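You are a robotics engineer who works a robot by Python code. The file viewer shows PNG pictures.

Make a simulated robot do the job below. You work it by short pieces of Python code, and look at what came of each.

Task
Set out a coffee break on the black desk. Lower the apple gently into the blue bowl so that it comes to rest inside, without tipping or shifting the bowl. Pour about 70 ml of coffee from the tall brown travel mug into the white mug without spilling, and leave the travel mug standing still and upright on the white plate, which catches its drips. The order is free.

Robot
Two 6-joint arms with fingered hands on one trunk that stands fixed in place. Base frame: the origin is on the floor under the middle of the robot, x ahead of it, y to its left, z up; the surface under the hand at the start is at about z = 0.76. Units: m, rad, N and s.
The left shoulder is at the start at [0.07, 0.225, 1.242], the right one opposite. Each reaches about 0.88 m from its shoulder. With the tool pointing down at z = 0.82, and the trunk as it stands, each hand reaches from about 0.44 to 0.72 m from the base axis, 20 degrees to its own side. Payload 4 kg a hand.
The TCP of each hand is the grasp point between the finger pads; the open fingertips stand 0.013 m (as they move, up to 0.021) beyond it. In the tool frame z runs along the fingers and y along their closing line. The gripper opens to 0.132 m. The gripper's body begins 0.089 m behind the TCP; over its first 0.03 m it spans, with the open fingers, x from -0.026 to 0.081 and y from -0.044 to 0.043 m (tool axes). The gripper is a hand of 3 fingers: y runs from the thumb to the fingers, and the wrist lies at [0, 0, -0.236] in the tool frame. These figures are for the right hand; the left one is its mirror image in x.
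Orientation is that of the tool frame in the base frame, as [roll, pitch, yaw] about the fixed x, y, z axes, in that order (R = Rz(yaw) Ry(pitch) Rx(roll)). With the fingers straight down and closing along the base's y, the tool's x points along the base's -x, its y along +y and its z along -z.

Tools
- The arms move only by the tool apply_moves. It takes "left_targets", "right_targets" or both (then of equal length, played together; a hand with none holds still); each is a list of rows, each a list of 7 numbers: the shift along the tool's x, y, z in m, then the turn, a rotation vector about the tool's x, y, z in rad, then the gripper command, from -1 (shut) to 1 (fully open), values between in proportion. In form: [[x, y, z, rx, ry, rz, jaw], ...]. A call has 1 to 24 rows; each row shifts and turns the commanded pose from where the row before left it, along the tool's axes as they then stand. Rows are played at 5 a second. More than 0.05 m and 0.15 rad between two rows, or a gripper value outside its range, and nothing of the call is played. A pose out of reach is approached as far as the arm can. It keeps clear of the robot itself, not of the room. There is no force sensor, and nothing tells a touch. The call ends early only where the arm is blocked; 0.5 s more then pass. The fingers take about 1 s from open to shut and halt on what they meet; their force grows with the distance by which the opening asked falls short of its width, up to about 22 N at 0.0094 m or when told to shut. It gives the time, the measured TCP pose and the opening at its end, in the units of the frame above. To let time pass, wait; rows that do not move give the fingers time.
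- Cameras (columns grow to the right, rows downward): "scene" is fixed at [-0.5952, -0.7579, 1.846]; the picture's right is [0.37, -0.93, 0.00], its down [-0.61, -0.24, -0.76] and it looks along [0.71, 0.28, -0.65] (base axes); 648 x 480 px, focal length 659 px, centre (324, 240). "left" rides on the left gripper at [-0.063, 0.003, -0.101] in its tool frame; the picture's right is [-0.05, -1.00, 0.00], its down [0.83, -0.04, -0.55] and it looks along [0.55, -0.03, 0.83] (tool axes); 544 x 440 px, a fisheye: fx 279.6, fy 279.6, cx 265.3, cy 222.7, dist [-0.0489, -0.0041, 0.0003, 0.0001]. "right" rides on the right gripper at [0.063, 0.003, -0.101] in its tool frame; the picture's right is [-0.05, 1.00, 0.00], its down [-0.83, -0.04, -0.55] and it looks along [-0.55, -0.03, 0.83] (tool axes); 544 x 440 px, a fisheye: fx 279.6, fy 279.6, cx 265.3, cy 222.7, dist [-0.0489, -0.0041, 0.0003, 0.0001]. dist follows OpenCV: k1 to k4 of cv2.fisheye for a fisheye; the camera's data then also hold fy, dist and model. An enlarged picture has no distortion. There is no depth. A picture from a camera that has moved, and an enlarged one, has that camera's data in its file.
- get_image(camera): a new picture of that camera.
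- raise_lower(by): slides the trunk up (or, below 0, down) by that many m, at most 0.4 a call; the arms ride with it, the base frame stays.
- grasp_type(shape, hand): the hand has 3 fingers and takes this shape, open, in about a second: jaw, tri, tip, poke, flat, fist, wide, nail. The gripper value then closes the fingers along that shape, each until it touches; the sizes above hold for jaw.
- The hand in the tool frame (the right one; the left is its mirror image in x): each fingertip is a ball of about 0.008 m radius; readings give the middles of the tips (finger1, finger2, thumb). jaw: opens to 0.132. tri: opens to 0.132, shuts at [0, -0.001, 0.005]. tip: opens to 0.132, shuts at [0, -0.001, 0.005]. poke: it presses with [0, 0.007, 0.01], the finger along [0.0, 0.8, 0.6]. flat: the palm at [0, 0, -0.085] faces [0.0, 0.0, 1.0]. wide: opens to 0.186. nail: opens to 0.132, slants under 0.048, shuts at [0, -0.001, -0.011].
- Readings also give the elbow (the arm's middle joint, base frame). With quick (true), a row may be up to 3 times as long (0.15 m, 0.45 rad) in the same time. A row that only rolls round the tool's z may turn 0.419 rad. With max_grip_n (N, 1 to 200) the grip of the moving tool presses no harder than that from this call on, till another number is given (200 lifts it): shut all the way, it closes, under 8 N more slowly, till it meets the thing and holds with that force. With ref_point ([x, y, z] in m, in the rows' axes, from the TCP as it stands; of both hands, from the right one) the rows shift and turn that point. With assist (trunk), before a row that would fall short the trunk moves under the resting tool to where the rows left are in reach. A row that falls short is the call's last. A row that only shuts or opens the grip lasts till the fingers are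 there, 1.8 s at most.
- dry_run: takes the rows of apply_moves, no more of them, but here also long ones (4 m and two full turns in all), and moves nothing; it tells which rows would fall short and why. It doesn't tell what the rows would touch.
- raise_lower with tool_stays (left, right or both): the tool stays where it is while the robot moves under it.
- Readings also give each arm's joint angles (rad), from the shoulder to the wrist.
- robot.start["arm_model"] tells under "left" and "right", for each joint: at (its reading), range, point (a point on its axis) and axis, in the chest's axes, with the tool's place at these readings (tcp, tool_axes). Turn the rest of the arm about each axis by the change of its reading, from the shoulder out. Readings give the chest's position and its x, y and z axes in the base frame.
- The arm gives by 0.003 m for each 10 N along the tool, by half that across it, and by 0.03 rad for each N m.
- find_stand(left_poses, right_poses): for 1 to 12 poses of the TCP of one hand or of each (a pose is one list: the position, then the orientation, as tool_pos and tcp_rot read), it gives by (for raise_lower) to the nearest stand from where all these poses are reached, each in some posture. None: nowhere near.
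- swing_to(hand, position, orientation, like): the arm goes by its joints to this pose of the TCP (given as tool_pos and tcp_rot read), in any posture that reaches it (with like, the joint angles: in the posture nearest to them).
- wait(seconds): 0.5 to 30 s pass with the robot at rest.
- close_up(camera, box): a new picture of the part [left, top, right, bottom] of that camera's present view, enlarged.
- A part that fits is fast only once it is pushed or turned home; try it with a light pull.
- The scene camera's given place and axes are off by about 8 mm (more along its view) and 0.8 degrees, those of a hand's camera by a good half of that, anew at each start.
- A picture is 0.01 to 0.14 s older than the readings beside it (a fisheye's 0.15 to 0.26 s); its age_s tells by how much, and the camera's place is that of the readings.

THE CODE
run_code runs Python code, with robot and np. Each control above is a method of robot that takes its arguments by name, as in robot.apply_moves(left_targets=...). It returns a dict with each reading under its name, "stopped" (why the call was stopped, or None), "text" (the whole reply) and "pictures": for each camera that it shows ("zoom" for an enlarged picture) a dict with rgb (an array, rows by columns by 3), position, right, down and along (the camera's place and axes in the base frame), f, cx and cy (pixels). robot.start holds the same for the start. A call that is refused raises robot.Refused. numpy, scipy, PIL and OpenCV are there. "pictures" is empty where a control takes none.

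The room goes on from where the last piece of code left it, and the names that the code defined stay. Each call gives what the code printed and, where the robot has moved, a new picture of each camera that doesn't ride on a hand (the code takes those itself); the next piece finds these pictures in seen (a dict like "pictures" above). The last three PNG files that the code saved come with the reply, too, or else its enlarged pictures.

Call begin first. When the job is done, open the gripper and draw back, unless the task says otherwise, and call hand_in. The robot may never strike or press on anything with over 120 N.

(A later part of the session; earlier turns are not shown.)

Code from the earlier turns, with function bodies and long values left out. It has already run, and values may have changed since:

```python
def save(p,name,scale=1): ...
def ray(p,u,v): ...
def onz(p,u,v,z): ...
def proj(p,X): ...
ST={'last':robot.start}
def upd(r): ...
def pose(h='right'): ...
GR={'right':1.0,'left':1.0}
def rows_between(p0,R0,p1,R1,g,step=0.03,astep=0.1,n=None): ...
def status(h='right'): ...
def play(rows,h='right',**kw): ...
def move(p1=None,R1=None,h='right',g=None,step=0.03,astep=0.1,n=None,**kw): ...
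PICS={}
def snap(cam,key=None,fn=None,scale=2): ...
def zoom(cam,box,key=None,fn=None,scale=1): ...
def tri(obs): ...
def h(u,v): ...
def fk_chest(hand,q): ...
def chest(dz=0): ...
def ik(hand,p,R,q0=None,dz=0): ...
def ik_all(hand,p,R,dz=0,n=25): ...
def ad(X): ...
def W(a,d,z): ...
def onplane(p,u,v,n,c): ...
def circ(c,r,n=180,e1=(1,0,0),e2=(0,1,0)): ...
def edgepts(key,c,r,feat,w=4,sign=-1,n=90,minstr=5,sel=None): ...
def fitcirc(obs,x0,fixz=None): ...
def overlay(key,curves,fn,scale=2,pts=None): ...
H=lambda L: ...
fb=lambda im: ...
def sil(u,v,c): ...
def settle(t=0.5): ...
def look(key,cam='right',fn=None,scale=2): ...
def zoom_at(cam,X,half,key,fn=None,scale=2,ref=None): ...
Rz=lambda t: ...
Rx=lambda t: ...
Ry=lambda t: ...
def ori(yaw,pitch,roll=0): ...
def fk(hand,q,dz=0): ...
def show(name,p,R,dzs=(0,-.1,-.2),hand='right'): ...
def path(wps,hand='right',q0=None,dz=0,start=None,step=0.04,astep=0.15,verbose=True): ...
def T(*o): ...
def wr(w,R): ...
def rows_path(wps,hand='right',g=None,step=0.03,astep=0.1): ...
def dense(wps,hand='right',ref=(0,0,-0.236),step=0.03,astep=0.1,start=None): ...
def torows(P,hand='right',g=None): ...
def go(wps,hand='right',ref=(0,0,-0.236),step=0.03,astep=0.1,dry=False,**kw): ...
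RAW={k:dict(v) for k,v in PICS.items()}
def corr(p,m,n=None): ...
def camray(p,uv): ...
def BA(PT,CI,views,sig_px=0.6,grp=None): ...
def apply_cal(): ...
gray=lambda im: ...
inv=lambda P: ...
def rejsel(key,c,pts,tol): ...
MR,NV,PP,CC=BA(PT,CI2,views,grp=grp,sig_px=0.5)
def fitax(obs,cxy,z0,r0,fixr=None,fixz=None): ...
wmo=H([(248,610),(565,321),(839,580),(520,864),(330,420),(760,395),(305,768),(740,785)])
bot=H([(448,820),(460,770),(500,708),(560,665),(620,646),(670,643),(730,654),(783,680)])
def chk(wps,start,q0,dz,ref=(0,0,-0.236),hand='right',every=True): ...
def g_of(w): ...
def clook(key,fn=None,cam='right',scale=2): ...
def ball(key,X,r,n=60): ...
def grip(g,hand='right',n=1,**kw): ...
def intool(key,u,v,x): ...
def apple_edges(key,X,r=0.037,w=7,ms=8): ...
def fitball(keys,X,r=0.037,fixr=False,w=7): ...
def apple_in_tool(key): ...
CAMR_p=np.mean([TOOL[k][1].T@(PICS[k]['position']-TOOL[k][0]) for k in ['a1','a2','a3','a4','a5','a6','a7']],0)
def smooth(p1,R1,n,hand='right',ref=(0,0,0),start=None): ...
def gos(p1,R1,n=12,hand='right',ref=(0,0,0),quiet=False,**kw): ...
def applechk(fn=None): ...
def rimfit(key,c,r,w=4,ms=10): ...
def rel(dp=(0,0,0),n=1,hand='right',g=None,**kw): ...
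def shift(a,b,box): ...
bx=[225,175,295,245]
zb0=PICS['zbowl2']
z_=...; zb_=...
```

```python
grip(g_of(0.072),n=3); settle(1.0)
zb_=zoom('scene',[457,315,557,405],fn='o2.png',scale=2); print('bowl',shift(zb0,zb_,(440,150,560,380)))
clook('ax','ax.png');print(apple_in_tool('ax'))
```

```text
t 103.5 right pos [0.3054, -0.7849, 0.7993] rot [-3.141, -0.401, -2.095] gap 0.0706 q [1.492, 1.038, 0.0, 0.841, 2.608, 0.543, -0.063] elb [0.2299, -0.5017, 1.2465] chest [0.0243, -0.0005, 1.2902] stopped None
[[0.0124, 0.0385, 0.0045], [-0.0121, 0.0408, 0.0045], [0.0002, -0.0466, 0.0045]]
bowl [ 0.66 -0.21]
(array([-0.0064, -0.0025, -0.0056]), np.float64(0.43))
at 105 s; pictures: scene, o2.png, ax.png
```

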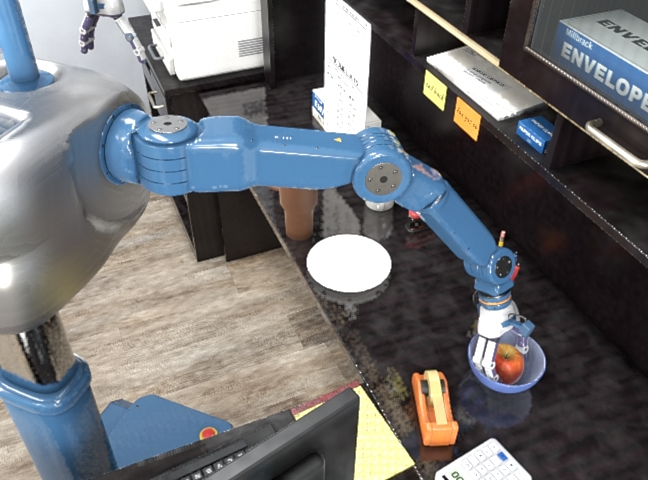

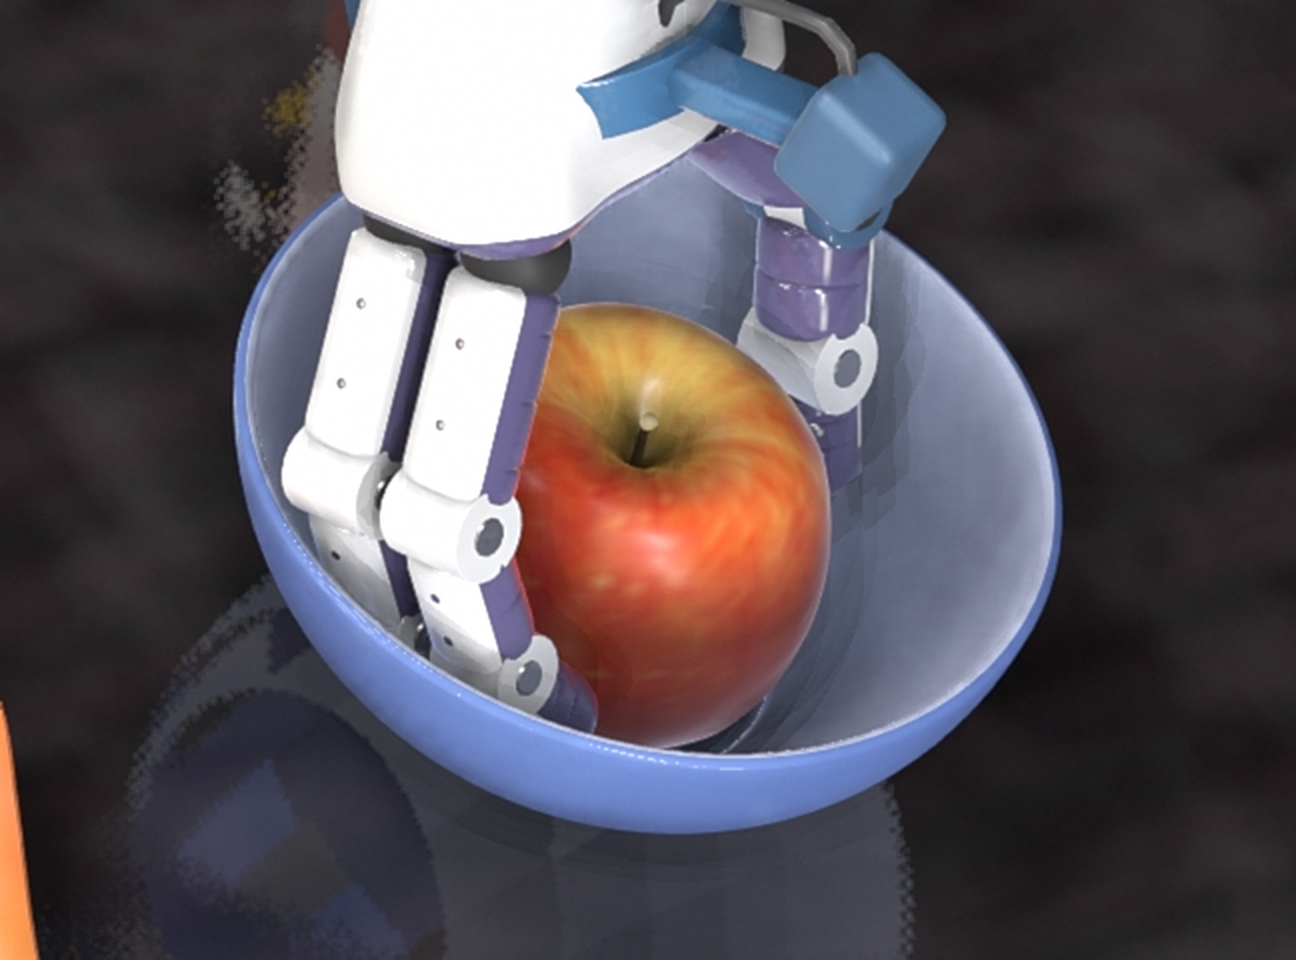

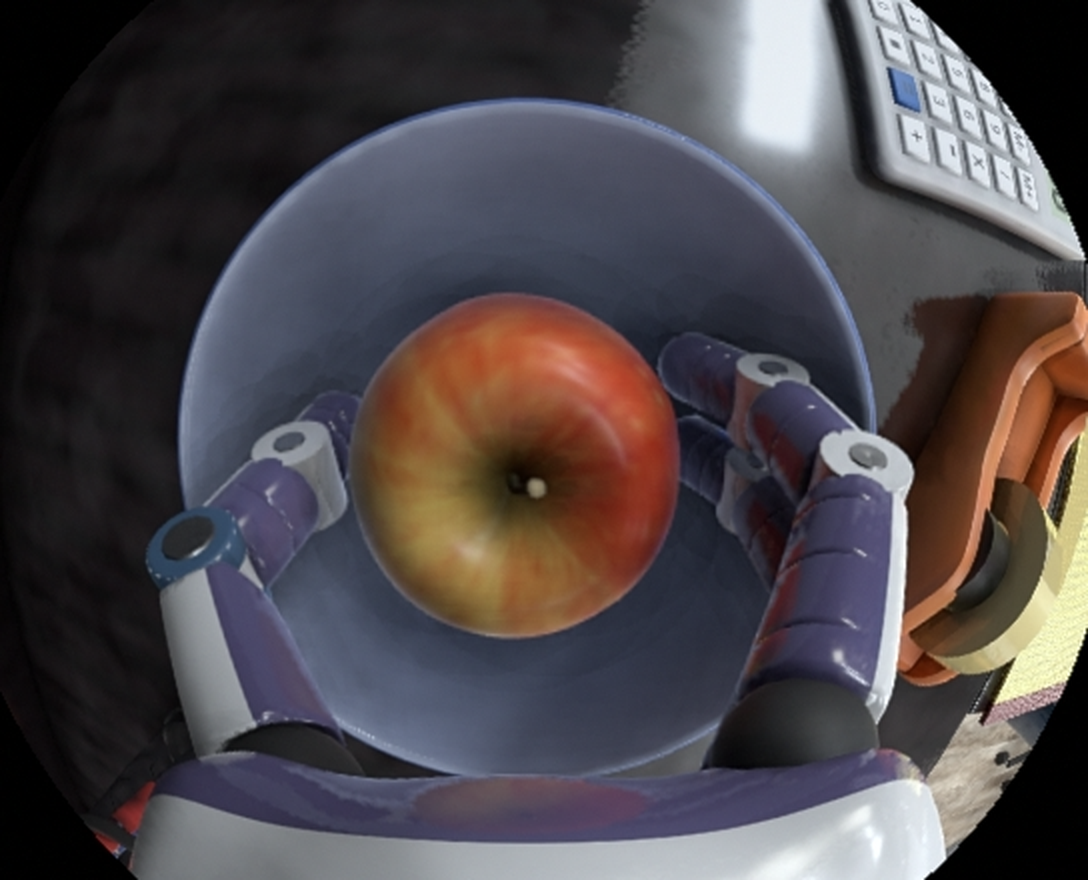

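```python
def bowlchk():
    zb_=zoom('scene',[457,315,557,405],fn='o2.png',scale=2); print(ST['last']['right_tool_pos'],ST['last']['right_finger_gap'],'bowl',shift(zb0,zb_,(440,150,560,380)))
rel((0,0,0.005),n=3); bowlchk()
rel((0,0,0.005),n=3,g=g_of(0.078)); bowlchk()
rel((0,0,0.009),n=4,g=g_of(0.083)); bowlchk()
rel((0,0,0.012),n=4,g=g_of(0.090)); bowlchk()
rel((0,0,0.042),n=8,g=g_of(0.095)); settle(1); bowlchk()
clook('ax','ax.png')
```

```text
[0.307, -0.7853, 0.8041] 0.0732 bowl [ 0.96 -0.17]
[0.3071, -0.7867, 0.8078] 0.0805 bowl [ 0.98 -0.26]
[0.3054, -0.7854, 0.8154] 0.0816 bowl [ 0.9  -0.26]
[0.3055, -0.7846, 0.8301] 0.0885 bowl [ 0.74 -0.34]
[0.306, -0.7854, 0.8701] 0.0945 bowl [ 0.35 -0.28]
at 112 s; pictures: scene, o2.png, ax.png
```

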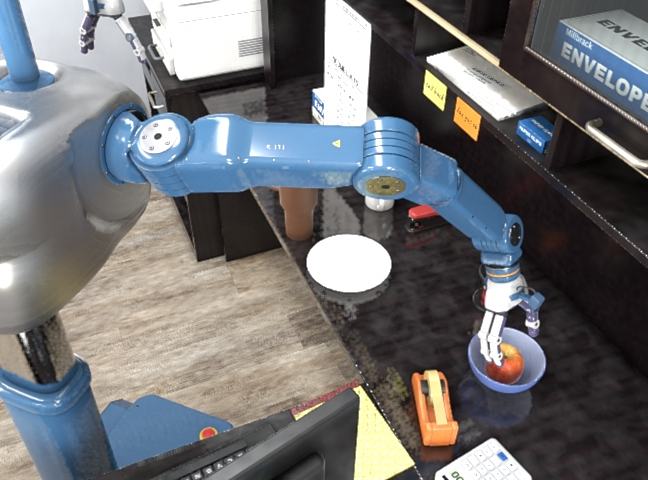

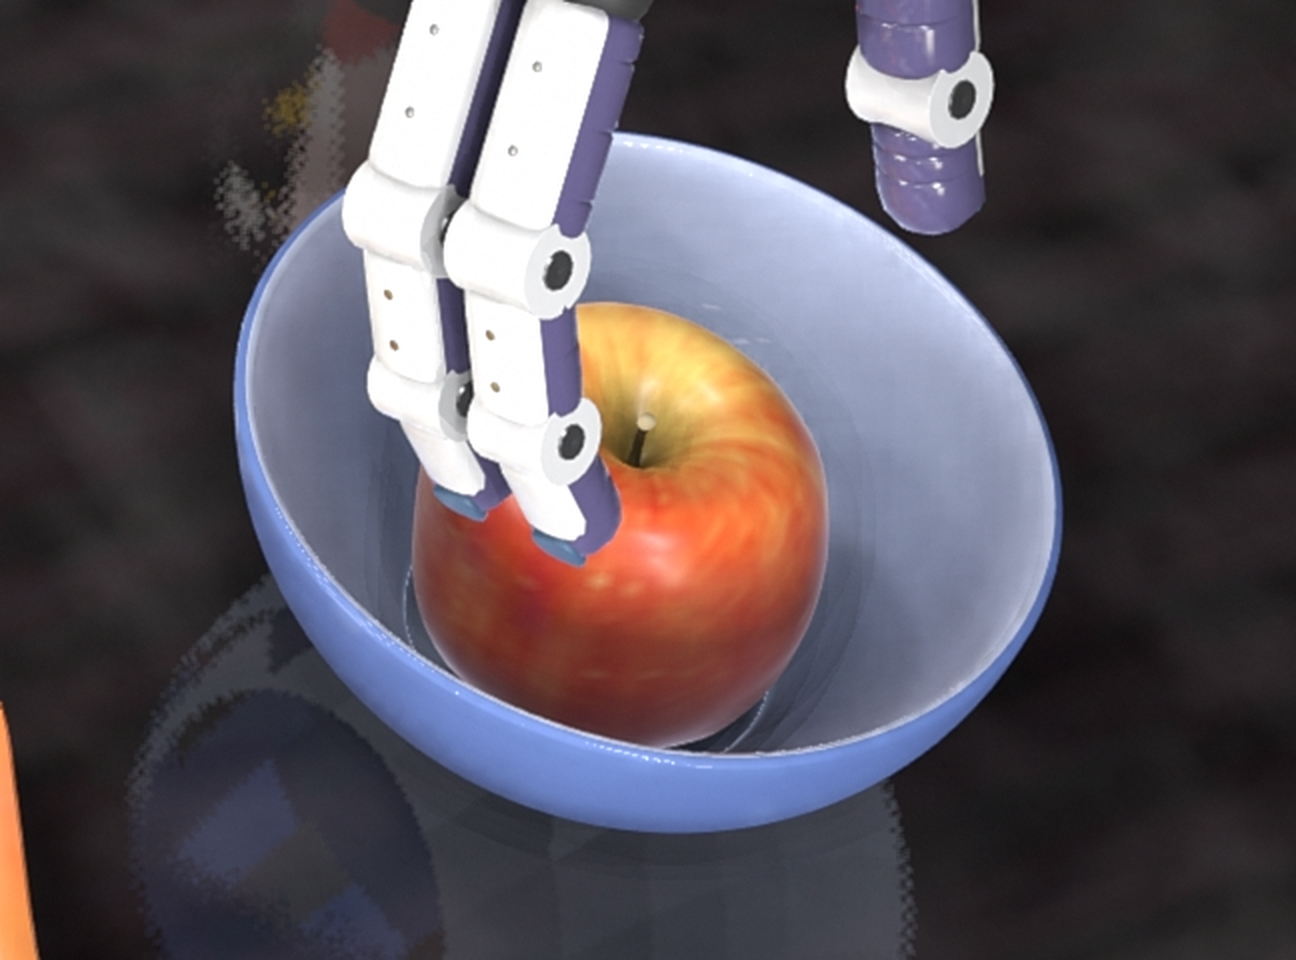

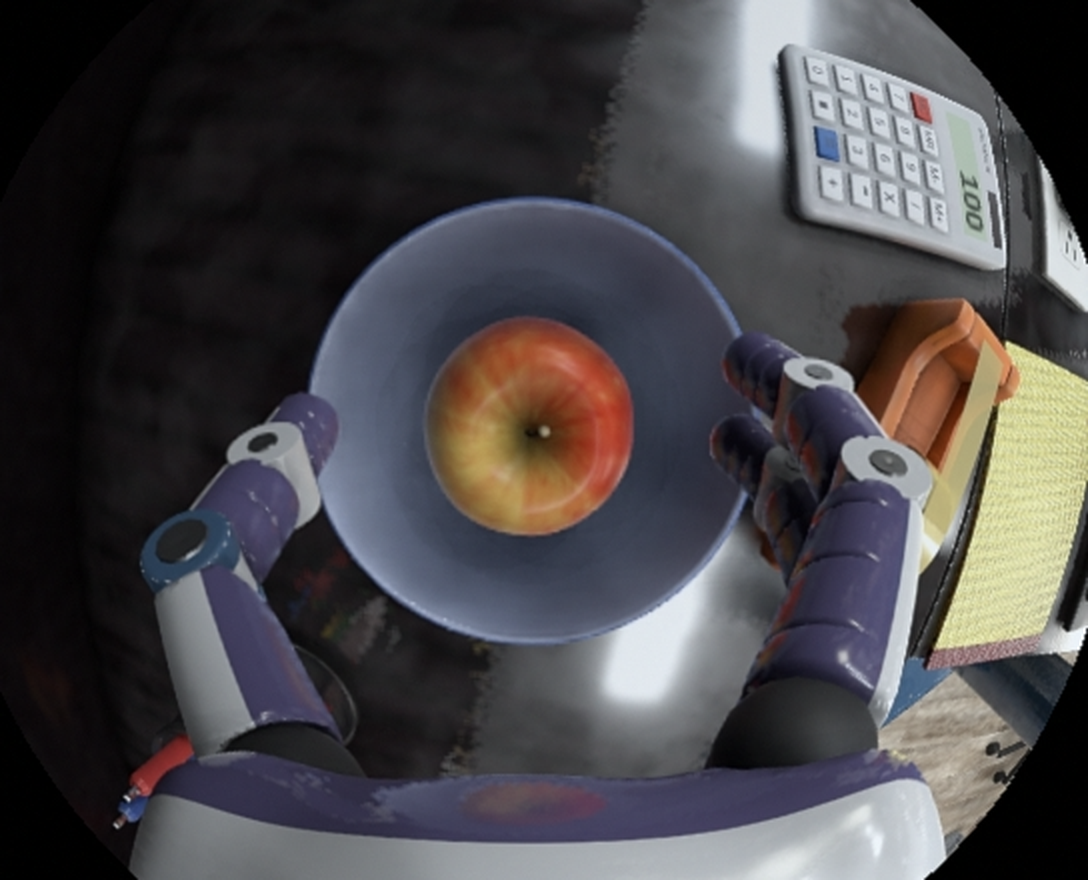

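```python
gos(W(-0.19,0.73,0.878),ori(-120,56),10)
gos(W(-0.10,0.73,0.89),ori(-100,50),8)
gos(W(0.03,0.75,0.95),ori(-60,35),10,ref=(0,0,-.236))
r=upd(robot.raise_lower(by=-0.15,tool_stays='right')); status()
def campose(c,R): return (np.array(c)-R@CAMR_p,R)
v1=campose(W(0.185,0.785,1.07),ori(-12,25))
chk([(W(0.14,0.78,0.97),ori(-30,25)),v1],pose(),ST['last']['right_joint angles'],0)
print('thumb',ad(v1[0]-0.07*v1[1][:,1]))
print('stapler',T(('c4',627,392),('c5',312,505),('c1',622,470)),T(('c4',660,265),('c5',308,330),('c1',703,520)))
```

```text
t 115.1 right pos [0.3811, -0.6492, 0.8784] rot [-3.141, -0.595, -2.097] gap 0.0945 q [2.026, 0.935, 0.0, 1.466, 1.614, 0.887, 0.946] elb [0.255, -0.484, 1.3477] chest [0.0247, -0.0008, 1.2901] stopped None
t 117.1 right pos [0.4474, -0.5867, 0.8894] rot [-3.136, -0.698, -1.746] gap 0.0945 q [1.993, 0.682, 0.0, 1.62, 1.408, 0.853, 1.098] elb [0.312, -0.4299, 1.3653] chest [0.0247, -0.0008, 1.2901] stopped None
t 120.2 right pos [0.5508, -0.5097, 0.9516] rot [-3.137, -0.957, -1.046] gap 0.0945 q [2.061, 0.478, 0.0, 1.876, 0.757, 0.998, 1.285] elb [0.3366, -0.3751, 1.4] chest [0.0246, -0.0009, 1.2901] stopped None
t 123.0 right pos [0.5491, -0.5095, 0.9512] rot [-3.14, -0.961, -1.042] gap 0.0945 q [2.536, 0.618, 0.0, 2.053, 0.944, 1.059, 0.866] elb [0.2439, -0.4122, 1.3432] chest [0.0234, -0.0, 1.1459] stopped None
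[0.14 0.78 0.97] q [2.45 0.58 0.   1.99 0.37 0.89 0.99] err 0.0000 dq 0.10 min|q6| 0.89 elb [-0.078  0.489  1.331] wr [0.085 0.573 1.07 ]
[0.228 0.841 0.963] q [ 2.27  0.5   0.    1.59 -0.08  0.51  1.29] err 0.0000 dq 0.15 min|q6| 0.51 elb [-0.033  0.502  1.299] wr [0.111 0.662 1.063]
thumb [0.287 0.803 0.963]
stapler (array([ 0.6888, -0.4792,  0.8137]), array([0.148, 0.826, 0.814]), [0.0028, 0.0009, 0.0022]) (array([ 0.7854, -0.5732,  0.7864]), array([0.15 , 0.961, 0.786]), [0.0009, 0.0014, 0.0016])
at 123 s; pictures: scene
```

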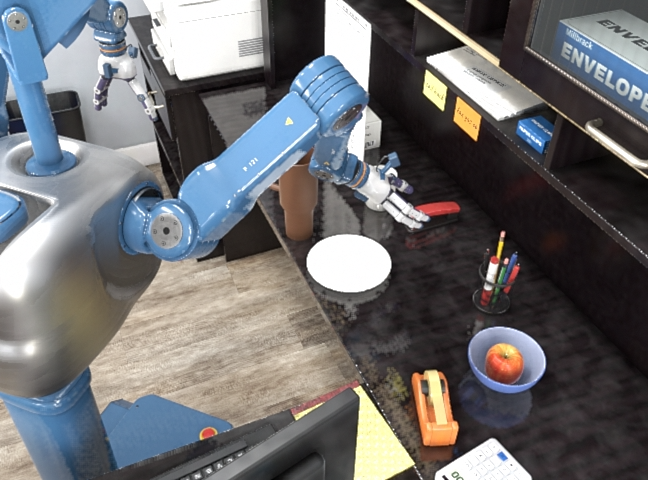

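```python
gos(W(0.14,0.78,0.97),ori(-30,25),10,ref=(0,0,-.236))
gos(*v1,12,ref=(0,0,-.236)); settle()
clook('m1','m1.png')
def czoom(X,half,key,fn=None,cam='right',refkey=None,scale=2):
    z=zoom_at(cam,X,half,key,fn,scale,ref=PICS[refkey]); RAW[key]=dict(z); PICS[key]=corr(z,MR if cam=='right' else ML); return PICS[key]
czoom([.7645,-.3712,.83],62,'m1z','m1z.png',refkey='m1');
```

```text
t 125.3 right pos [0.651, -0.4505, 0.9718] rot [3.131, -1.133, -0.514] gap 0.0945 q [2.457, 0.564, 0.0, 1.988, 0.382, 0.883, 0.979] elb [0.2661, -0.396, 1.3373] chest [0.0233, -0.0002, 1.1459] stopped None
t 128.0 right pos [0.7571, -0.4361, 0.9624] rot [3.141, -1.133, -0.216] gap 0.0945 q [2.26, 0.496, 0.0, 1.585, -0.07, 0.504, 1.283] elb [0.3072, -0.3777, 1.3037] chest [0.0235, 0.0001, 1.1459] stopped None
at 129 s; pictures: scene, m1.png, m1z.png
```

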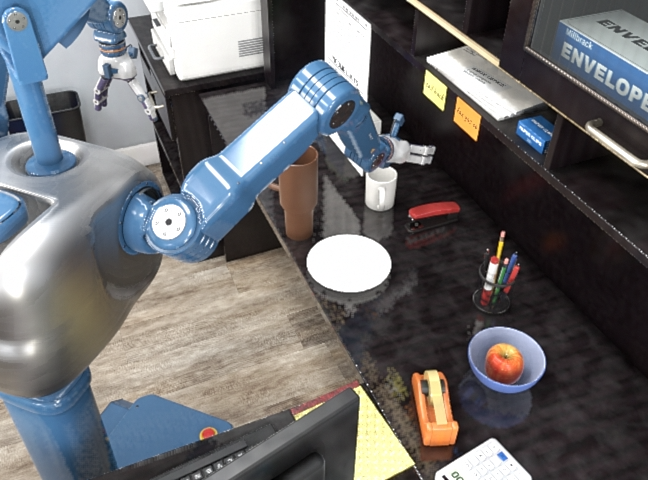

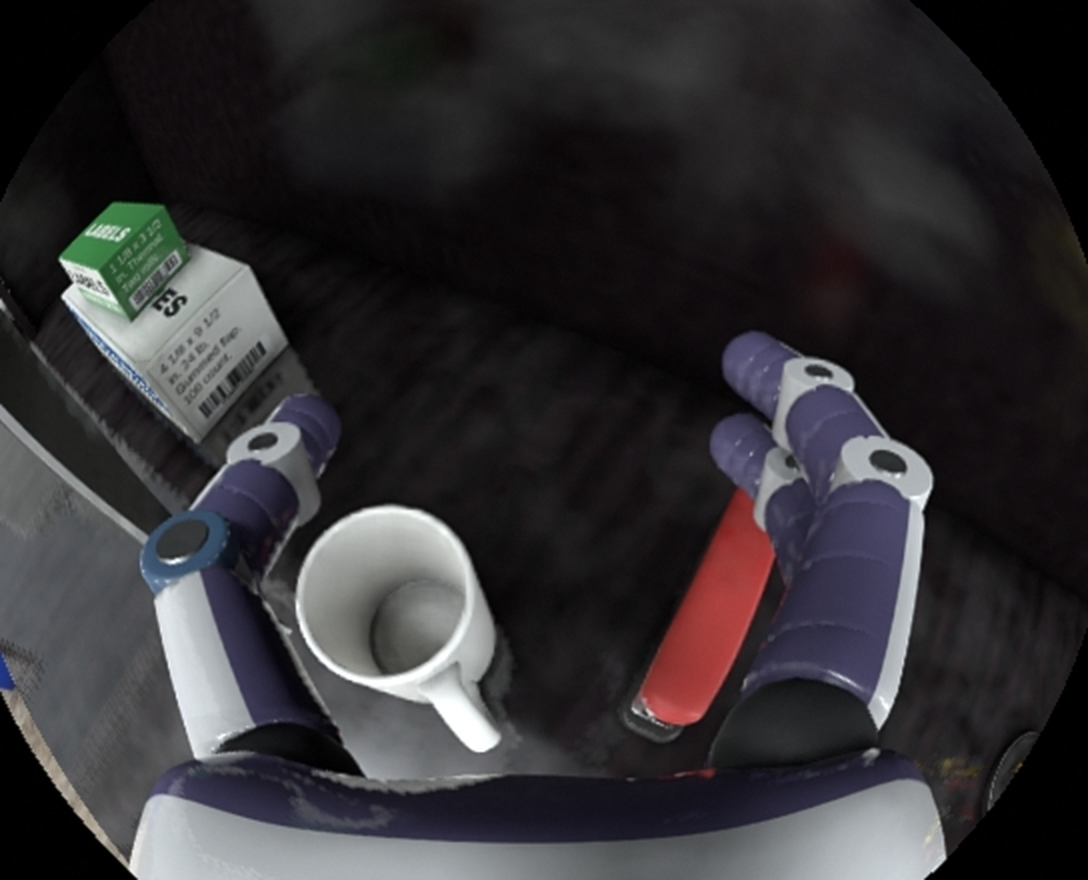

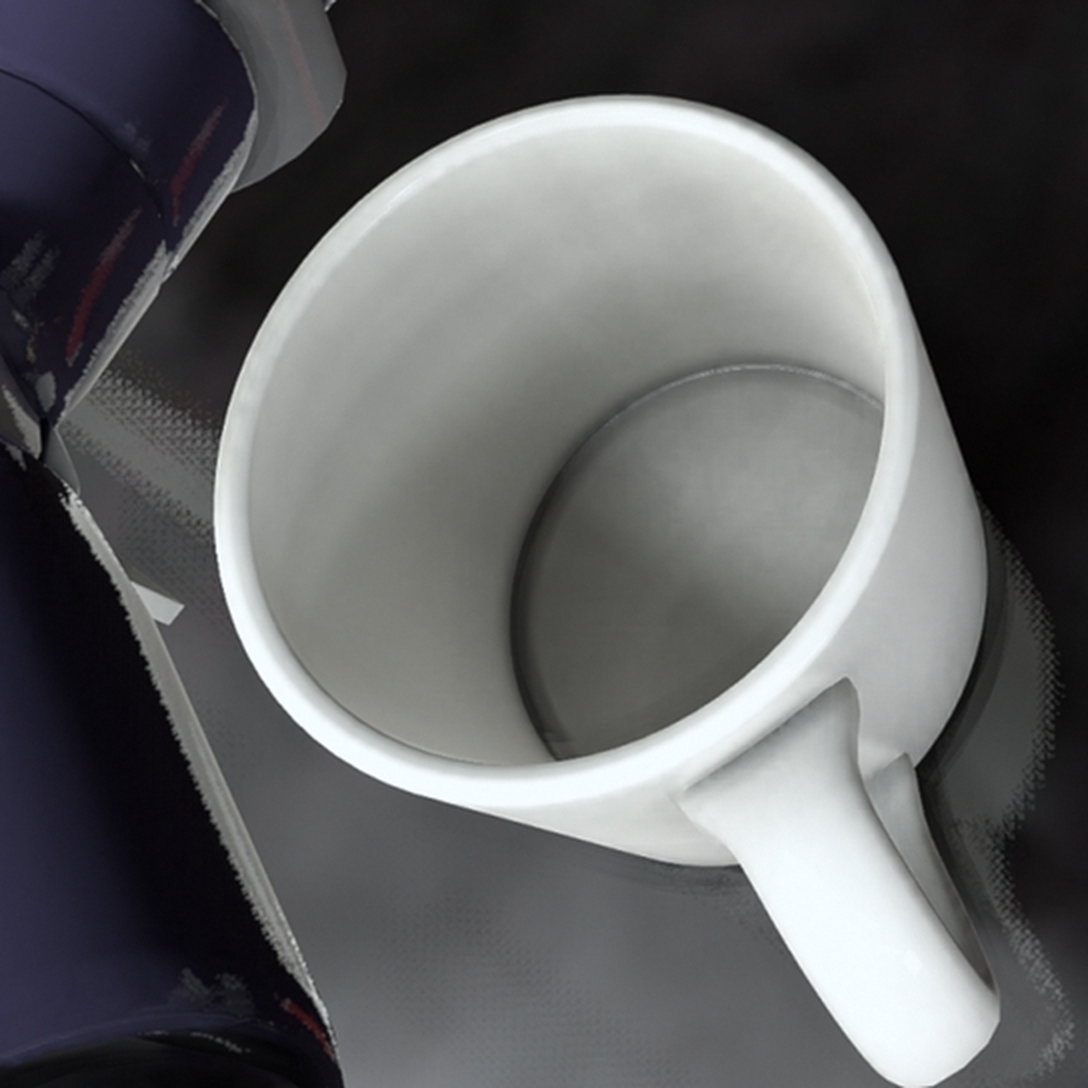

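```python
o1=H([(214,510),(240,385),(330,240),(470,128),(620,94),(770,125),(880,235),(270,690),(380,780)])
xo,e=fitcirc({'m1z':o1},CC['wm'],fixz=0.8525);print('outer',xo,e)
print('2view',fitcirc({'m1z':o1,'c4m':wmo},CC['wm']))
i1=H([(249,510),(290,640),(400,745),(520,765),(660,733),(790,630),(865,510),(885,400),(620,131),(780,175),(850,260)])
print('inner',fitcirc({'m1z':i1},CC['wm'],fixz=0.8525))
b1=H([(553,758),(522,700),(510,620),(522,540),(560,468),(620,407),(690,372),(750,363),(820,371),(882,400)])
print('bottom',fitax({'m1z':b1},xo[:2],.767,.034), fitcirc({'m1z':b1,'c4m':bot},[*xo[:2],.767,.034]))
for z in (.764,.766,.768,.770): print(z,fitcirc({'m1z':b1},[*xo[:2],z,.034],fixz=z))
print('outer bottom',fitax({'m1z':H([(988,570),(975,660),(935,735),(700,865)])},xo[:2],.76,.039))
zoom('scene',[355,160,405,218],'zwm','zwm.png',2);
```

```text
outer [ 0.76366962 -0.37086691  0.8525      0.04015157] 0.30898142379049914
2view (array([ 0.7629921 , -0.37130064,  0.85468979,  0.03970117]), np.float64(0.12033886801386182))
inner (array([ 0.76348476, -0.37038331,  0.8525    ,  0.03582173]), np.float64(0.17708294364918747))
bottom (np.float64(0.7671814204023936), np.float64(0.03404165571606615), np.float64(0.3207924440163726)) (array([ 0.7627162 , -0.37096736,  0.77006908,  0.03360152]), np.float64(0.12274503693256128))
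0.764 (array([ 0.76424475, -0.36989151,  0.764     ,  0.03433848]), np.float64(0.14120150227098632))
0.766 (array([ 0.76372556, -0.37026224,  0.766     ,  0.0341121 ]), np.float64(0.14120173722381824))
0.768 (array([ 0.76320637, -0.37063297,  0.768     ,  0.03388573]), np.float64(0.14120316044481757))
0.77 (array([ 0.76268719, -0.37100369,  0.77      ,  0.03365934]), np.float64(0.1412018434337528))
outer bottom (np.float64(0.7692500306436865), np.float64(0.038480498301953686), np.float64(0.15570054246985196))
at 129 s; pictures: zwm.png
```

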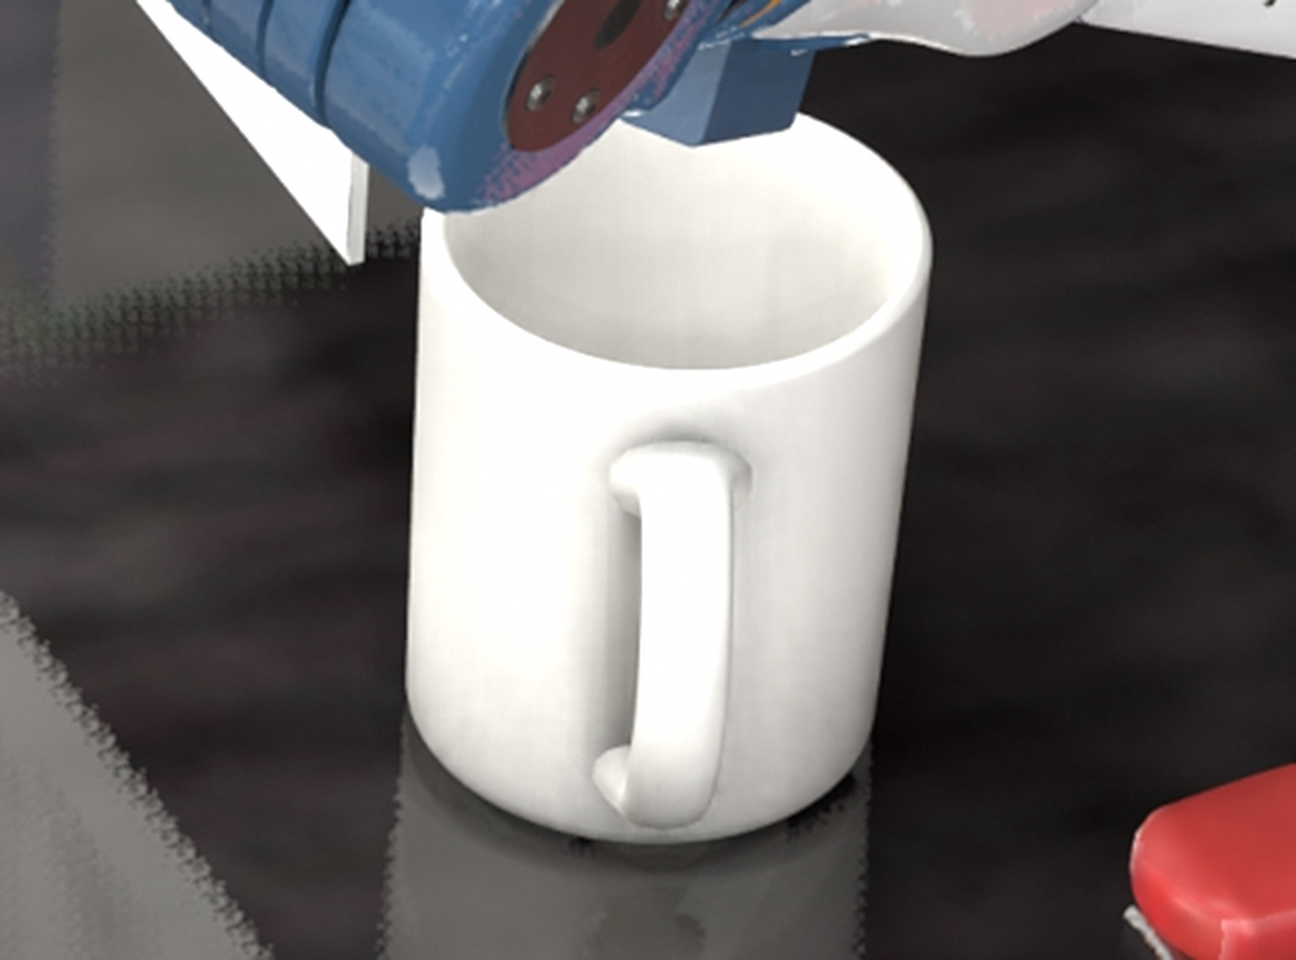

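```python
WM=np.array([0.7638,-0.371]); TMc=np.array([0.5723,-0.2188])
hs=np.linspace(0.005,0.234,460); rin=np.interp(hs,[0.005,0.073,0.096,0.234],[0.0313,0.0329,0.043,0.0442])
def vol(theta,head=0):
    t=np.radians(theta); zl=0.234*np.cos(t)-0.0442*np.sin(t)+head
    s=np.clip((hs*np.cos(t)-zl)/np.sin(t)/rin,-1,1)
    return (rin**2*(np.arccos(s)-s*np.sqrt(1-s*s))).sum()*(hs[1]-hs[0])*1e6
print([(t,round(vol(t))) for t in range(74,90)])
CAML_p=np.array([-0.063,0.003,-0.101]); CAML_R=np.array([[-0.05,-1,0],[0.83,-0.04,-0.55],[0.55,-0.03,0.83]]).T
def oriL(y,p,r=0): return ori(y,p,r)@Rz(np.pi)
tgt=np.r_[WM,0.81]
for dz in (-0.05,-0.12):
  for cd,cz in [(0.47,1.32),(0.52,1.30),(0.55,1.36)]:
    for yaw,pit,rol in [(-70,20,0),(-85,15,0),(-100,10,-25),(-100,20,-25),(-115,10,-35)]:
        R=oriL(yaw,pit,rol); c=W(0.29,cd,cz); p=c-R@CAML_p
        q,e=ik('left',p,R,[2.3,-0.3,0,0.8,-1,1.2,0],dz); v=(R@CAML_R).T@(tgt-c)
        print(dz,cd,cz,(yaw,pit,rol),q.round(2),round(e,4),'ang r/d',np.degrees(np.arctan2(v[:2],v[2])).round(0))
```

```text
[(74, 356), (75, 322), (76, 289), (77, 256), (78, 224), (79, 193), (80, 162), (81, 133), (82, 106), (83, 80), (84, 57), (85, 37), (86, 21), (87, 11), (88, 5), (89, 1)]
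-0.05 0.47 1.32 (-70, 20, 0) [ 2.75 -0.4   0.    1.39 -1.46  1.28  3.  ] 0.061 ang r/d [-14.   5.]
-0.05 0.47 1.32 (-85, 15, 0) [ 2.66 -0.4   0.    1.24 -1.46  1.44  3.  ] 0.045 ang r/d [-22.  14.]
-0.05 0.47 1.32 (-100, 10, -25) [ 2.63 -0.4   0.    1.2  -1.44  1.66 -2.9 ] 0.0449 ang r/d [-49.  12.]
-0.05 0.47 1.32 (-100, 20, -25) [ 2.67 -0.4   0.    1.2  -1.57  1.62 -2.86] 0.0365 ang r/d [-45.  -0.]
-0.05 0.47 1.32 (-115, 10, -35) [ 2.59 -0.4   0.    1.13 -1.47  1.83 -2.74] 0.0308 ang r/d [-63.   9.]
-0.05 0.52 1.3 (-70, 20, 0) [ 2.55 -0.4   0.    1.16 -1.47  1.23  3.  ] 0.0716 ang r/d [-13.   8.]
-0.05 0.52 1.3 (-85, 15, 0) [ 2.45 -0.4   0.    1.   -1.47  1.38  3.  ] 0.0538 ang r/d [-21.  16.]
-0.05 0.52 1.3 (-100, 10, -25) [ 2.37 -0.4   0.    0.82 -1.49  1.58 -2.77] 0.0516 ang r/d [-48.  16.]
-0.05 0.52 1.3 (-100, 20, -25) [ 2.41 -0.4   0.    0.84 -1.62  1.57 -2.73] 0.044 ang r/d [-43.   4.]
-0.05 0.52 1.3 (-115, 10, -35) [ 2.31 -0.4   0.    0.71 -1.51  1.76 -2.59] 0.0368 ang r/d [-61.  14.]
-0.05 0.55 1.36 (-70, 20, 0) [ 2.54 -0.4   0.    1.03 -1.42  1.18  3.  ] 0.077 ang r/d [-12.  13.]
-0.05 0.55 1.36 (-85, 15, 0) [ 2.45 -0.4   0.    0.88 -1.42  1.31  3.  ] 0.0594 ang r/d [-18.  21.]
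-0.05 0.55 1.36 (-100, 10, -25) [ 2.04 -0.4   0.    0.03 -1.64  1.48 -2.28] 0.0314 ang r/d [-46.  22.]
-0.05 0.55 1.36 (-100, 20, -25) [ 2.08 -0.4   0.    0.03 -1.78  1.54 -2.23] 0.0226 ang r/d [-41.  10.]
-0.05 0.55 1.36 (-115, 10, -35) [ 2.04 -0.4   0.    0.03 -1.55  1.64 -2.16] 0.0166 ang r/d [-59.  21.]
-0.12 0.47 1.32 (-70, 20, 0) [ 2.84 -0.4   0.    1.37 -1.41  1.26  3.  ] 0.0566 ang r/d [-14.   5.]
-0.12 0.47 1.32 (-85, 15, 0) [ 2.76 -0.4   0.    1.25 -1.4   1.41  3.  ] 0.0368 ang r/d [-22.  14.]
-0.12 0.47 1.32 (-100, 10, -25) [ 2.7  -0.4   0.    1.09 -1.41  1.62 -2.72] 0.0251 ang r/d [-49.  12.]
-0.12 0.47 1.32 (-100, 20, -25) [ 2.73 -0.4   0.    1.08 -1.56  1.6  -2.67] 0.0151 ang r/d [-45.  -0.]
-0.12 0.47 1.32 (-115, 10, -35) [ 2.64 -0.4   0.    1.   -1.41  1.81 -2.56] 0.0095 ang r/d [-63.   9.]
-0.12 0.52 1.3 (-70, 20, 0) [ 2.65 -0.4   0.    1.16 -1.41  1.21  3.  ] 0.069 ang r/d [-13.   8.]
-0.12 0.52 1.3 (-85, 15, 0) [ 2.56 -0.4   0.    1.02 -1.41  1.35  3.  ] 0.0503 ang r/d [-21.  16.]
-0.12 0.52 1.3 (-100, 10, -25) [ 2.43 -0.4   0.    0.69 -1.48  1.54 -2.58] 0.033 ang r/d [-48.  16.]
-0.12 0.52 1.3 (-100, 20, -25) [ 2.46 -0.4   0.    0.69 -1.63  1.55 -2.53] 0.0237 ang r/d [-43.   4.]
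-0.12 0.52 1.3 (-115, 10, -35) [ 2.34 -0.4   0.    0.55 -1.47  1.72 -2.39] 0.0164 ang r/d [-61.  14.]
-0.12 0.55 1.36 (-70, 20, 0) [ 2.63 -0.4   0.    1.02 -1.37  1.14  3.  ] 0.083 ang r/d [-12.  13.]
-0.12 0.55 1.36 (-85, 15, 0) [ 2.54 -0.4   0.    0.89 -1.36  1.27  3.  ] 0.0679 ang r/d [-18.  21.]
-0.12 0.55 1.36 (-100, 10, -25) [ 2.16 -0.4   0.    0.04 -1.62  1.41 -2.18] 0.0132 ang r/d [-46.  22.]
-0.12 0.55 1.36 (-100, 20, -25) [ 2.24 -0.4   0.    0.13 -1.73  1.47 -2.17] 0.009 ang r/d [-41.  10.]
-0.12 0.55 1.36 (-115, 10, -35) [ 2.21 -0.4   0.    0.16 -1.48  1.58 -2.13] 0.0165 ang r/d [-59.  21.]
at 129 s; pictures: none, as the robot has not moved
```

```python
dz=-0.03
for ca,cd,cz in [(0.37,0.43,1.39),(0.35,0.40,1.43),(0.39,0.45,1.36)]:
    for yaw,pit,rol in [(-60,25,0),(-75,25,0),(-75,25,20),(-90,20,25),(-90,30,25)]:
        R=oriL(yaw,pit,rol); c=W(ca,cd,cz); p=c-R@CAML_p
        S=[ik('left',p,R,q0,dz) for q0 in ([2.6,-0.3,0,1.2,-1.4,1.2,2.8],[2.6,-0.3,0,1.2,-1.4,1.2,-2.8],[2.6,-0.3,0,1.2,1.7,-1.2,0])]
        v=(R@CAML_R).T@(tgt-c)
        print(ca,cd,cz,(yaw,pit,rol),[(list(q.round(2)),round(e,3)) for q,e in S[2:]],'ang r/d',np.degrees(np.arctan2(v[:2],v[2])).round(0))
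```

```text
0.37 0.43 1.39 (-60, 25, 0) [([np.float64(2.97), np.float64(-0.38), np.float64(0.0), np.float64(1.5), np.float64(1.51), np.float64(-1.04), np.float64(0.12)], np.float64(0.006))] ang r/d [-2. -2.]
0.37 0.43 1.39 (-75, 25, 0) [([np.float64(2.88), np.float64(-0.31), np.float64(0.0), np.float64(1.4), np.float64(1.45), np.float64(-1.23), np.float64(0.02)], np.float64(0.0))] ang r/d [-10.  -1.]
0.37 0.43 1.39 (-75, 25, 20) [([np.float64(2.8), np.float64(-0.28), np.float64(0.0), np.float64(1.3), np.float64(1.4), np.float64(-1.23), np.float64(-0.3)], np.float64(0.0))] ang r/d [1. 0.]
0.37 0.43 1.39 (-90, 20, 25) [([np.float64(2.64), np.float64(-0.25), np.float64(0.0), np.float64(1.09), np.float64(1.44), np.float64(-1.45), np.float64(-0.45)], np.float64(0.0))] ang r/d [-2. 10.]
0.37 0.43 1.39 (-90, 30, 25) [([np.float64(2.63), np.float64(-0.24), np.float64(0.0), np.float64(1.0), np.float64(1.24), np.float64(-1.47), np.float64(-0.35)], np.float64(0.0))] ang r/d [-5.  1.]
0.35 0.4 1.43 (-60, 25, 0) [([np.float64(2.97), np.float64(-0.31), np.float64(0.0), np.float64(1.36), np.float64(1.35), np.float64(-1.16), np.float64(0.28)], np.float64(0.03))] ang r/d [-4. -2.]
0.35 0.4 1.43 (-75, 25, 0) [([np.float64(2.97), np.float64(-0.29), np.float64(0.0), np.float64(1.4), np.float64(1.41), np.float64(-1.3), np.float64(0.11)], np.float64(0.006))] ang r/d [-12.  -1.]
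0.35 0.4 1.43 (-75, 25, 20) [([np.float64(2.93), np.float64(-0.27), np.float64(0.0), np.float64(1.35), np.float64(1.38), np.float64(-1.27), np.float64(-0.23)], np.float64(0.0))] ang r/d [-1.  1.]
0.35 0.4 1.43 (-90, 20, 25) [([np.float64(2.77), np.float64(-0.24), np.float64(0.0), np.float64(1.17), np.float64(1.44), np.float64(-1.48), np.float64(-0.41)], np.float64(0.0))] ang r/d [-3. 11.]
0.35 0.4 1.43 (-90, 30, 25) [([np.float64(2.76), np.float64(-0.23), np.float64(0.0), np.float64(1.07), np.float64(1.25), np.float64(-1.52), np.float64(-0.31)], np.float64(0.0))] ang r/d [-6.  2.]
0.39 0.45 1.36 (-60, 25, 0) [([np.float64(2.89), np.float64(-0.38), np.float64(0.0), np.float64(1.49), np.float64(1.55), np.float64(-0.99), np.float64(0.05)], np.float64(0.0))] ang r/d [ 0. -2.]
0.39 0.45 1.36 (-75, 25, 0) [([np.float64(2.77), np.float64(-0.3), np.float64(0.0), np.float64(1.35), np.float64(1.45), np.float64(-1.2), np.float64(-0.03)], np.float64(0.0))] ang r/d [-8. -2.]
0.39 0.45 1.36 (-75, 25, 20) [([np.float64(2.7), np.float64(-0.27), np.float64(0.0), np.float64(1.24), np.float64(1.4), np.float64(-1.2), np.float64(-0.34)], np.float64(0.0))] ang r/d [ 2. -1.]
0.39 0.45 1.36 (-90, 20, 25) [([np.float64(2.52), np.float64(-0.23), np.float64(0.0), np.float64(1.01), np.float64(1.42), np.float64(-1.42), np.float64(-0.47)], np.float64(0.0))] ang r/d [-0.  8.]
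0.39 0.45 1.36 (-90, 30, 25) [([np.float64(2.52), np.float64(-0.23), np.float64(0.0), np.float64(0.92), np.float64(1.22), np.float64(-1.45), np.float64(-0.37)], np.float64(0.0))] ang r/d [-3. -1.]
at 129 s; pictures: none, as the robot has not moved
```

```python
YG=65; Rg=ori(YG,0); ZG=0.877; OFF=0.036
PG=np.r_[TMc,ZG]+OFF*Rg[:,2]
wpre=np.r_[TMc,ZG]-0.33*Rg[:,2]
W1=[wr((0.48,-0.43,1.05),ori(-10,15)),wr((0.44,-0.51,1.0),ori(30,5)),wr(wpre+[0,0,.07],Rg),wr(wpre,Rg),(PG,Rg)]
q,s=chk(W1,pose(),ST['last']['right_joint angles'],-0.03)
def held(G,yaw,th=0): R=ori(yaw,0,-th); return (np.array(G)+OFF*R[:,2],R)
W2=[held(np.r_[TMc,0.93],65),held(W(0.17,0.64,0.95),15),held(W(0.14,0.76,0.96),-35),held(W(0.14,0.803,0.955),-45,30),held(W(0.148,0.803,0.925),-45,60),held(W(0.15,0.803,0.902),-45,80),held(W(0.152,0.803,0.905),-45,87)]
q2,s2=chk(W2,s,q,-0.03,ref=(0,0,-OFF))
PL=np.array([0.4941,-0.3819])
for y in (-45,-10,20,45):
    print(y,ik('right',*held(np.r_[PL,0.885],y),q,-0.03),ik('right',*held(np.r_[PL,0.95],y),q,-0.03))
```

```text
[0.166 0.83  0.989] q [ 2.5   0.83  0.    1.8  -0.28  0.65  1.08] err 0.0000 dq 0.13 min|q6| 0.54 elb [-0.151  0.503  1.268] wr [0.035 0.643 1.05 ]
[0.178 0.733 0.979] q [ 2.52  1.19  0.    1.71 -1.88  0.68  2.02] err 0.0000 dq 0.21 min|q6| 0.57 elb [-0.238  0.503  1.194] wr [-0.05   0.672  1.   ]
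[0.162 0.592 0.947] q [ 2.29  1.09  0.    1.64 -2.31  1.25  2.17] err 0.0000 dq 0.09 min|q6| 0.75 elb [-0.203  0.52   1.188] wr [-0.06   0.672  0.947]
[0.162 0.592 0.877] q [ 1.96  0.9   0.    1.5  -2.07  1.45  1.97] err 0.0000 dq 0.12 min|q6| 1.32 elb [-0.133  0.542  1.159] wr [-0.06   0.672  0.877]
[0.284 0.547 0.877] q [ 1.9   0.52  0.    1.57 -1.67  1.44  1.85] err 0.0000 dq 0.08 min|q6| 1.43 elb [-0.014  0.532  1.172] wr [0.062 0.628 0.877]
[0.284 0.547 0.93 ] q [ 2.08  0.59  0.    1.68 -1.74  1.35  1.91] err 0.0000 dq 0.09 min|q6| 1.35 elb [-0.043  0.528  1.214] wr [0.062 0.628 0.93 ]
[0.201 0.658 0.95 ] q [ 2.35  1.03  0.    2.11 -1.01  1.05  1.19] err 0.0000 dq 0.12 min|q6| 1.02 elb [-0.191  0.519  1.207] wr [-0.003  0.54   0.95 ]
[0.146 0.795 0.96 ] q [2.18 0.4  0.   1.89 0.27 1.41 1.3 ] err 0.0000 dq 0.15 min|q6| 1.13 elb [0.002 0.499 1.255] wr [0.105 0.563 0.96 ]
[0.14  0.839 0.955] q [2.09 0.33 0.   1.67 0.51 1.31 0.73] err 0.0000 dq 0.10 min|q6| 1.31 elb [0.032 0.496 1.236] wr [0.14  0.603 0.955]
[0.148 0.839 0.925] q [2.   0.29 0.   1.6  0.54 1.31 0.24] err 0.0000 dq 0.08 min|q6| 1.31 elb [0.05  0.497 1.21 ] wr [0.148 0.603 0.925]
[0.15  0.839 0.902] q [ 1.93  0.27  0.    1.55  0.55  1.32 -0.08] err 0.0000 dq 0.08 min|q6| 1.32 elb [0.059 0.499 1.189] wr [0.15  0.603 0.902]
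[0.152 0.839 0.905] q [ 1.93  0.27  0.    1.55  0.55  1.32 -0.21] err 0.0000 dq 0.06 min|q6| 1.32 elb [0.06  0.498 1.192] wr [0.152 0.603 0.905]
-45 (array([1.94922376, 0.09370109, 0.        , 2.18356617, 0.71720509,
       1.78633174, 1.71235592]), np.float64(4.083696718440477e-11)) (array([2.17731618, 0.12141479, 0.        , 2.32488863, 0.69486478,
       1.74484634, 1.62764359]), np.float64(1.58106240716136e-10))
-10 (array([ 2.04581735,  0.97134617,  0.        ,  2.24428676, -0.68594097,
        1.63272649,  1.03209109]), np.float64(8.609664340160714e-14)) (array([ 2.4773527 ,  1.57083325,  0.        ,  2.38105509, -0.74835806,
        1.18665503,  0.4959107 ]), np.float64(0.0076932923170927705))
20 (array([ 2.31819309,  1.57082312,  0.        ,  1.98970773, -1.66163559,
        0.82634669,  1.32612217]), np.float64(0.013919742750711542)) (array([ 2.41011887,  1.57087807,  0.        ,  2.0398759 , -1.59232654,
        0.84979969,  1.27218776]), np.float64(0.046658160273968484))
45 (array([ 2.43939251,  1.57075668,  0.        ,  1.74028724, -2.48597864,
        0.87296013,  2.12604754]), np.float64(2.2034593168794688e-05)) (array([ 2.57607577,  1.57080343,  0.        ,  1.70845059, -2.58723188,
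        0.92122467,  2.30333936]), np.float64(0.028312662107636433))
at 129 s; pictures: none, as the robot has not moved
```

```python
WR=(0,0,-.236)
gos(*W1[0],10,ref=WR)
upd(robot.raise_lower(by=-0.03,tool_stays='right')); status()
gos(*W1[1],14,ref=WR)
gos(*W1[2],14,ref=WR)
GR['right']=1.0
gos(*W1[3],10,ref=WR); settle()
clook('g1','g1.png')
def tm_curves(base,ax=np.array([0,0,1.]),n=60):
    e1=np.cross(ax,[1,0.1,0]);e1/=np.linalg.norm(e1);e2=np.cross(ax,e1)
    return [circ(base+ax*hh,r,n,e1,e2) for hh,r in [(0.001,.0345),(.074,.036),(.097,.046),(.233,.0474)]]
overlay('g1',tm_curves(np.r_[TMc,.759]),'g1.png')
```

```text
t 131.4 right pos [0.7056, -0.4704, 0.9871] rot [-3.125, -1.31, -0.185] gap 0.0945 q [2.4, 0.808, 0.0, 1.78, -0.358, 0.712, 1.183] elb [0.2449, -0.4579, 1.293] chest [0.0234, -0.0, 1.1459] stopped None
t 132.5 right pos [0.7049, -0.47, 0.9877] rot [-3.127, -1.31, -0.185] gap 0.0945 q [2.499, 0.834, 0.0, 1.801, -0.295, 0.644, 1.091] elb [0.2216, -0.4639, 1.2684] chest [0.0206, -0.0015, 1.1141] stopped None
t 135.5 right pos [0.6434, -0.3917, 0.9786] rot [3.111, -1.482, 0.554] gap 0.0945 q [2.531, 1.192, 0.0, 1.716, -1.88, 0.668, 2.012] elb [0.1624, -0.5263, 1.1977] chest [0.0205, -0.0016, 1.1141] stopped None
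t 139.5 right pos [0.5316, -0.3059, 0.9463] rot [0.023, -1.57, -2.031] gap 0.0945 q [2.297, 1.1, 0.0, 1.639, -2.311, 1.248, 2.176] elb [0.1988, -0.5118, 1.1925] chest [0.0207, -0.0014, 1.1141] stopped None
t 141.7 right pos [0.5343, -0.303, 0.8776] rot [-0.334, -1.567, -1.678] gap 0.1314 q [1.962, 0.897, 0.0, 1.504, -2.063, 1.45, 1.97] elb [0.269, -0.4769, 1.1641] chest [0.0206, -0.0015, 1.1141] stopped None
at 142 s; pictures: scene, g1.png
```

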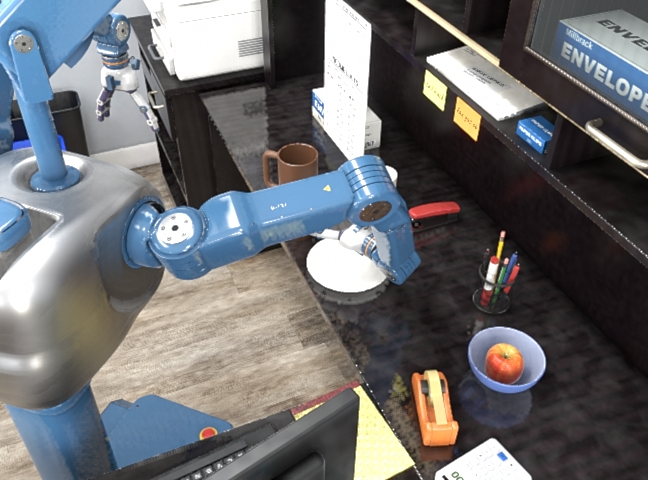

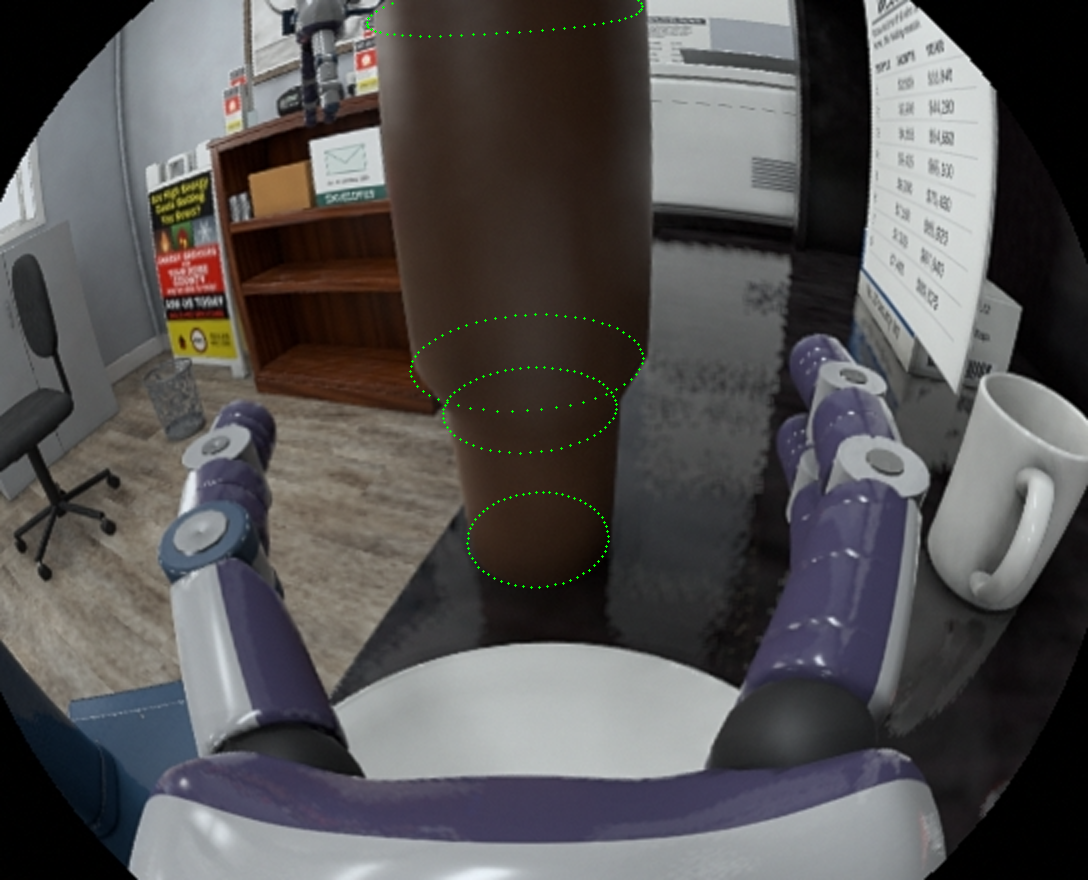

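```python
RL=oriL(-80,25,22); PLW=W(0.36,0.43,1.39)-RL@CAML_p
wl=PLW-0.236*RL[:,2]
WL=[wr((0.56,0.18,1.36),oriL(-10,88,0)),wr(wl,RL)]
q,s=chk(WL,pose('left'),ST['last']['left_joint angles'],0,hand='left')
gos(*WL[0],10,hand='left',ref=WR)
gos(*WL[1],24,hand='left',ref=WR); settle()
ML=np.zeros(6)
clook('L1','L1.png',cam='left')
czoom([*WM,.82],37,'L1z','L1z.png',cam='left',refkey='L1');
```

```text
[0.528 0.275 1.124] q [ 2.75 -0.1   0.    1.37  0.1  -1.33  1.42] err 0.0000 dq 0.08 min|q6| 1.06 elb [0.306 0.038 1.396] wr [0.523 0.269 1.36 ]
[0.339 0.496 1.293] q [ 2.76 -0.27  0.    1.23  1.39 -1.3  -0.34] err 0.0000 dq 0.10 min|q6| 1.07 elb [0.263 0.071 1.387] wr [0.462 0.321 1.393]
t 145.3 left pos [0.5662, 0.1765, 1.1237] rot [-3.141, 0.035, 2.973] gap 0.1319 q [2.766, -0.115, 0.0, 1.389, 0.113, -1.323, 1.422] elb [0.2119, 0.1895, 1.4029] chest [0.0206, -0.0015, 1.1141] stopped None
t 150.5 left pos [0.5874, -0.1088, 1.2938] rot [2.461, 0.996, 0.973] gap 0.1319 q [2.775, -0.278, 0.0, 1.255, 1.398, -1.306, -0.353] elb [0.2108, 0.1363, 1.3939] chest [0.0203, -0.0014, 1.1141] stopped None
at 151 s; pictures: scene, L1.png, L1z.png
```

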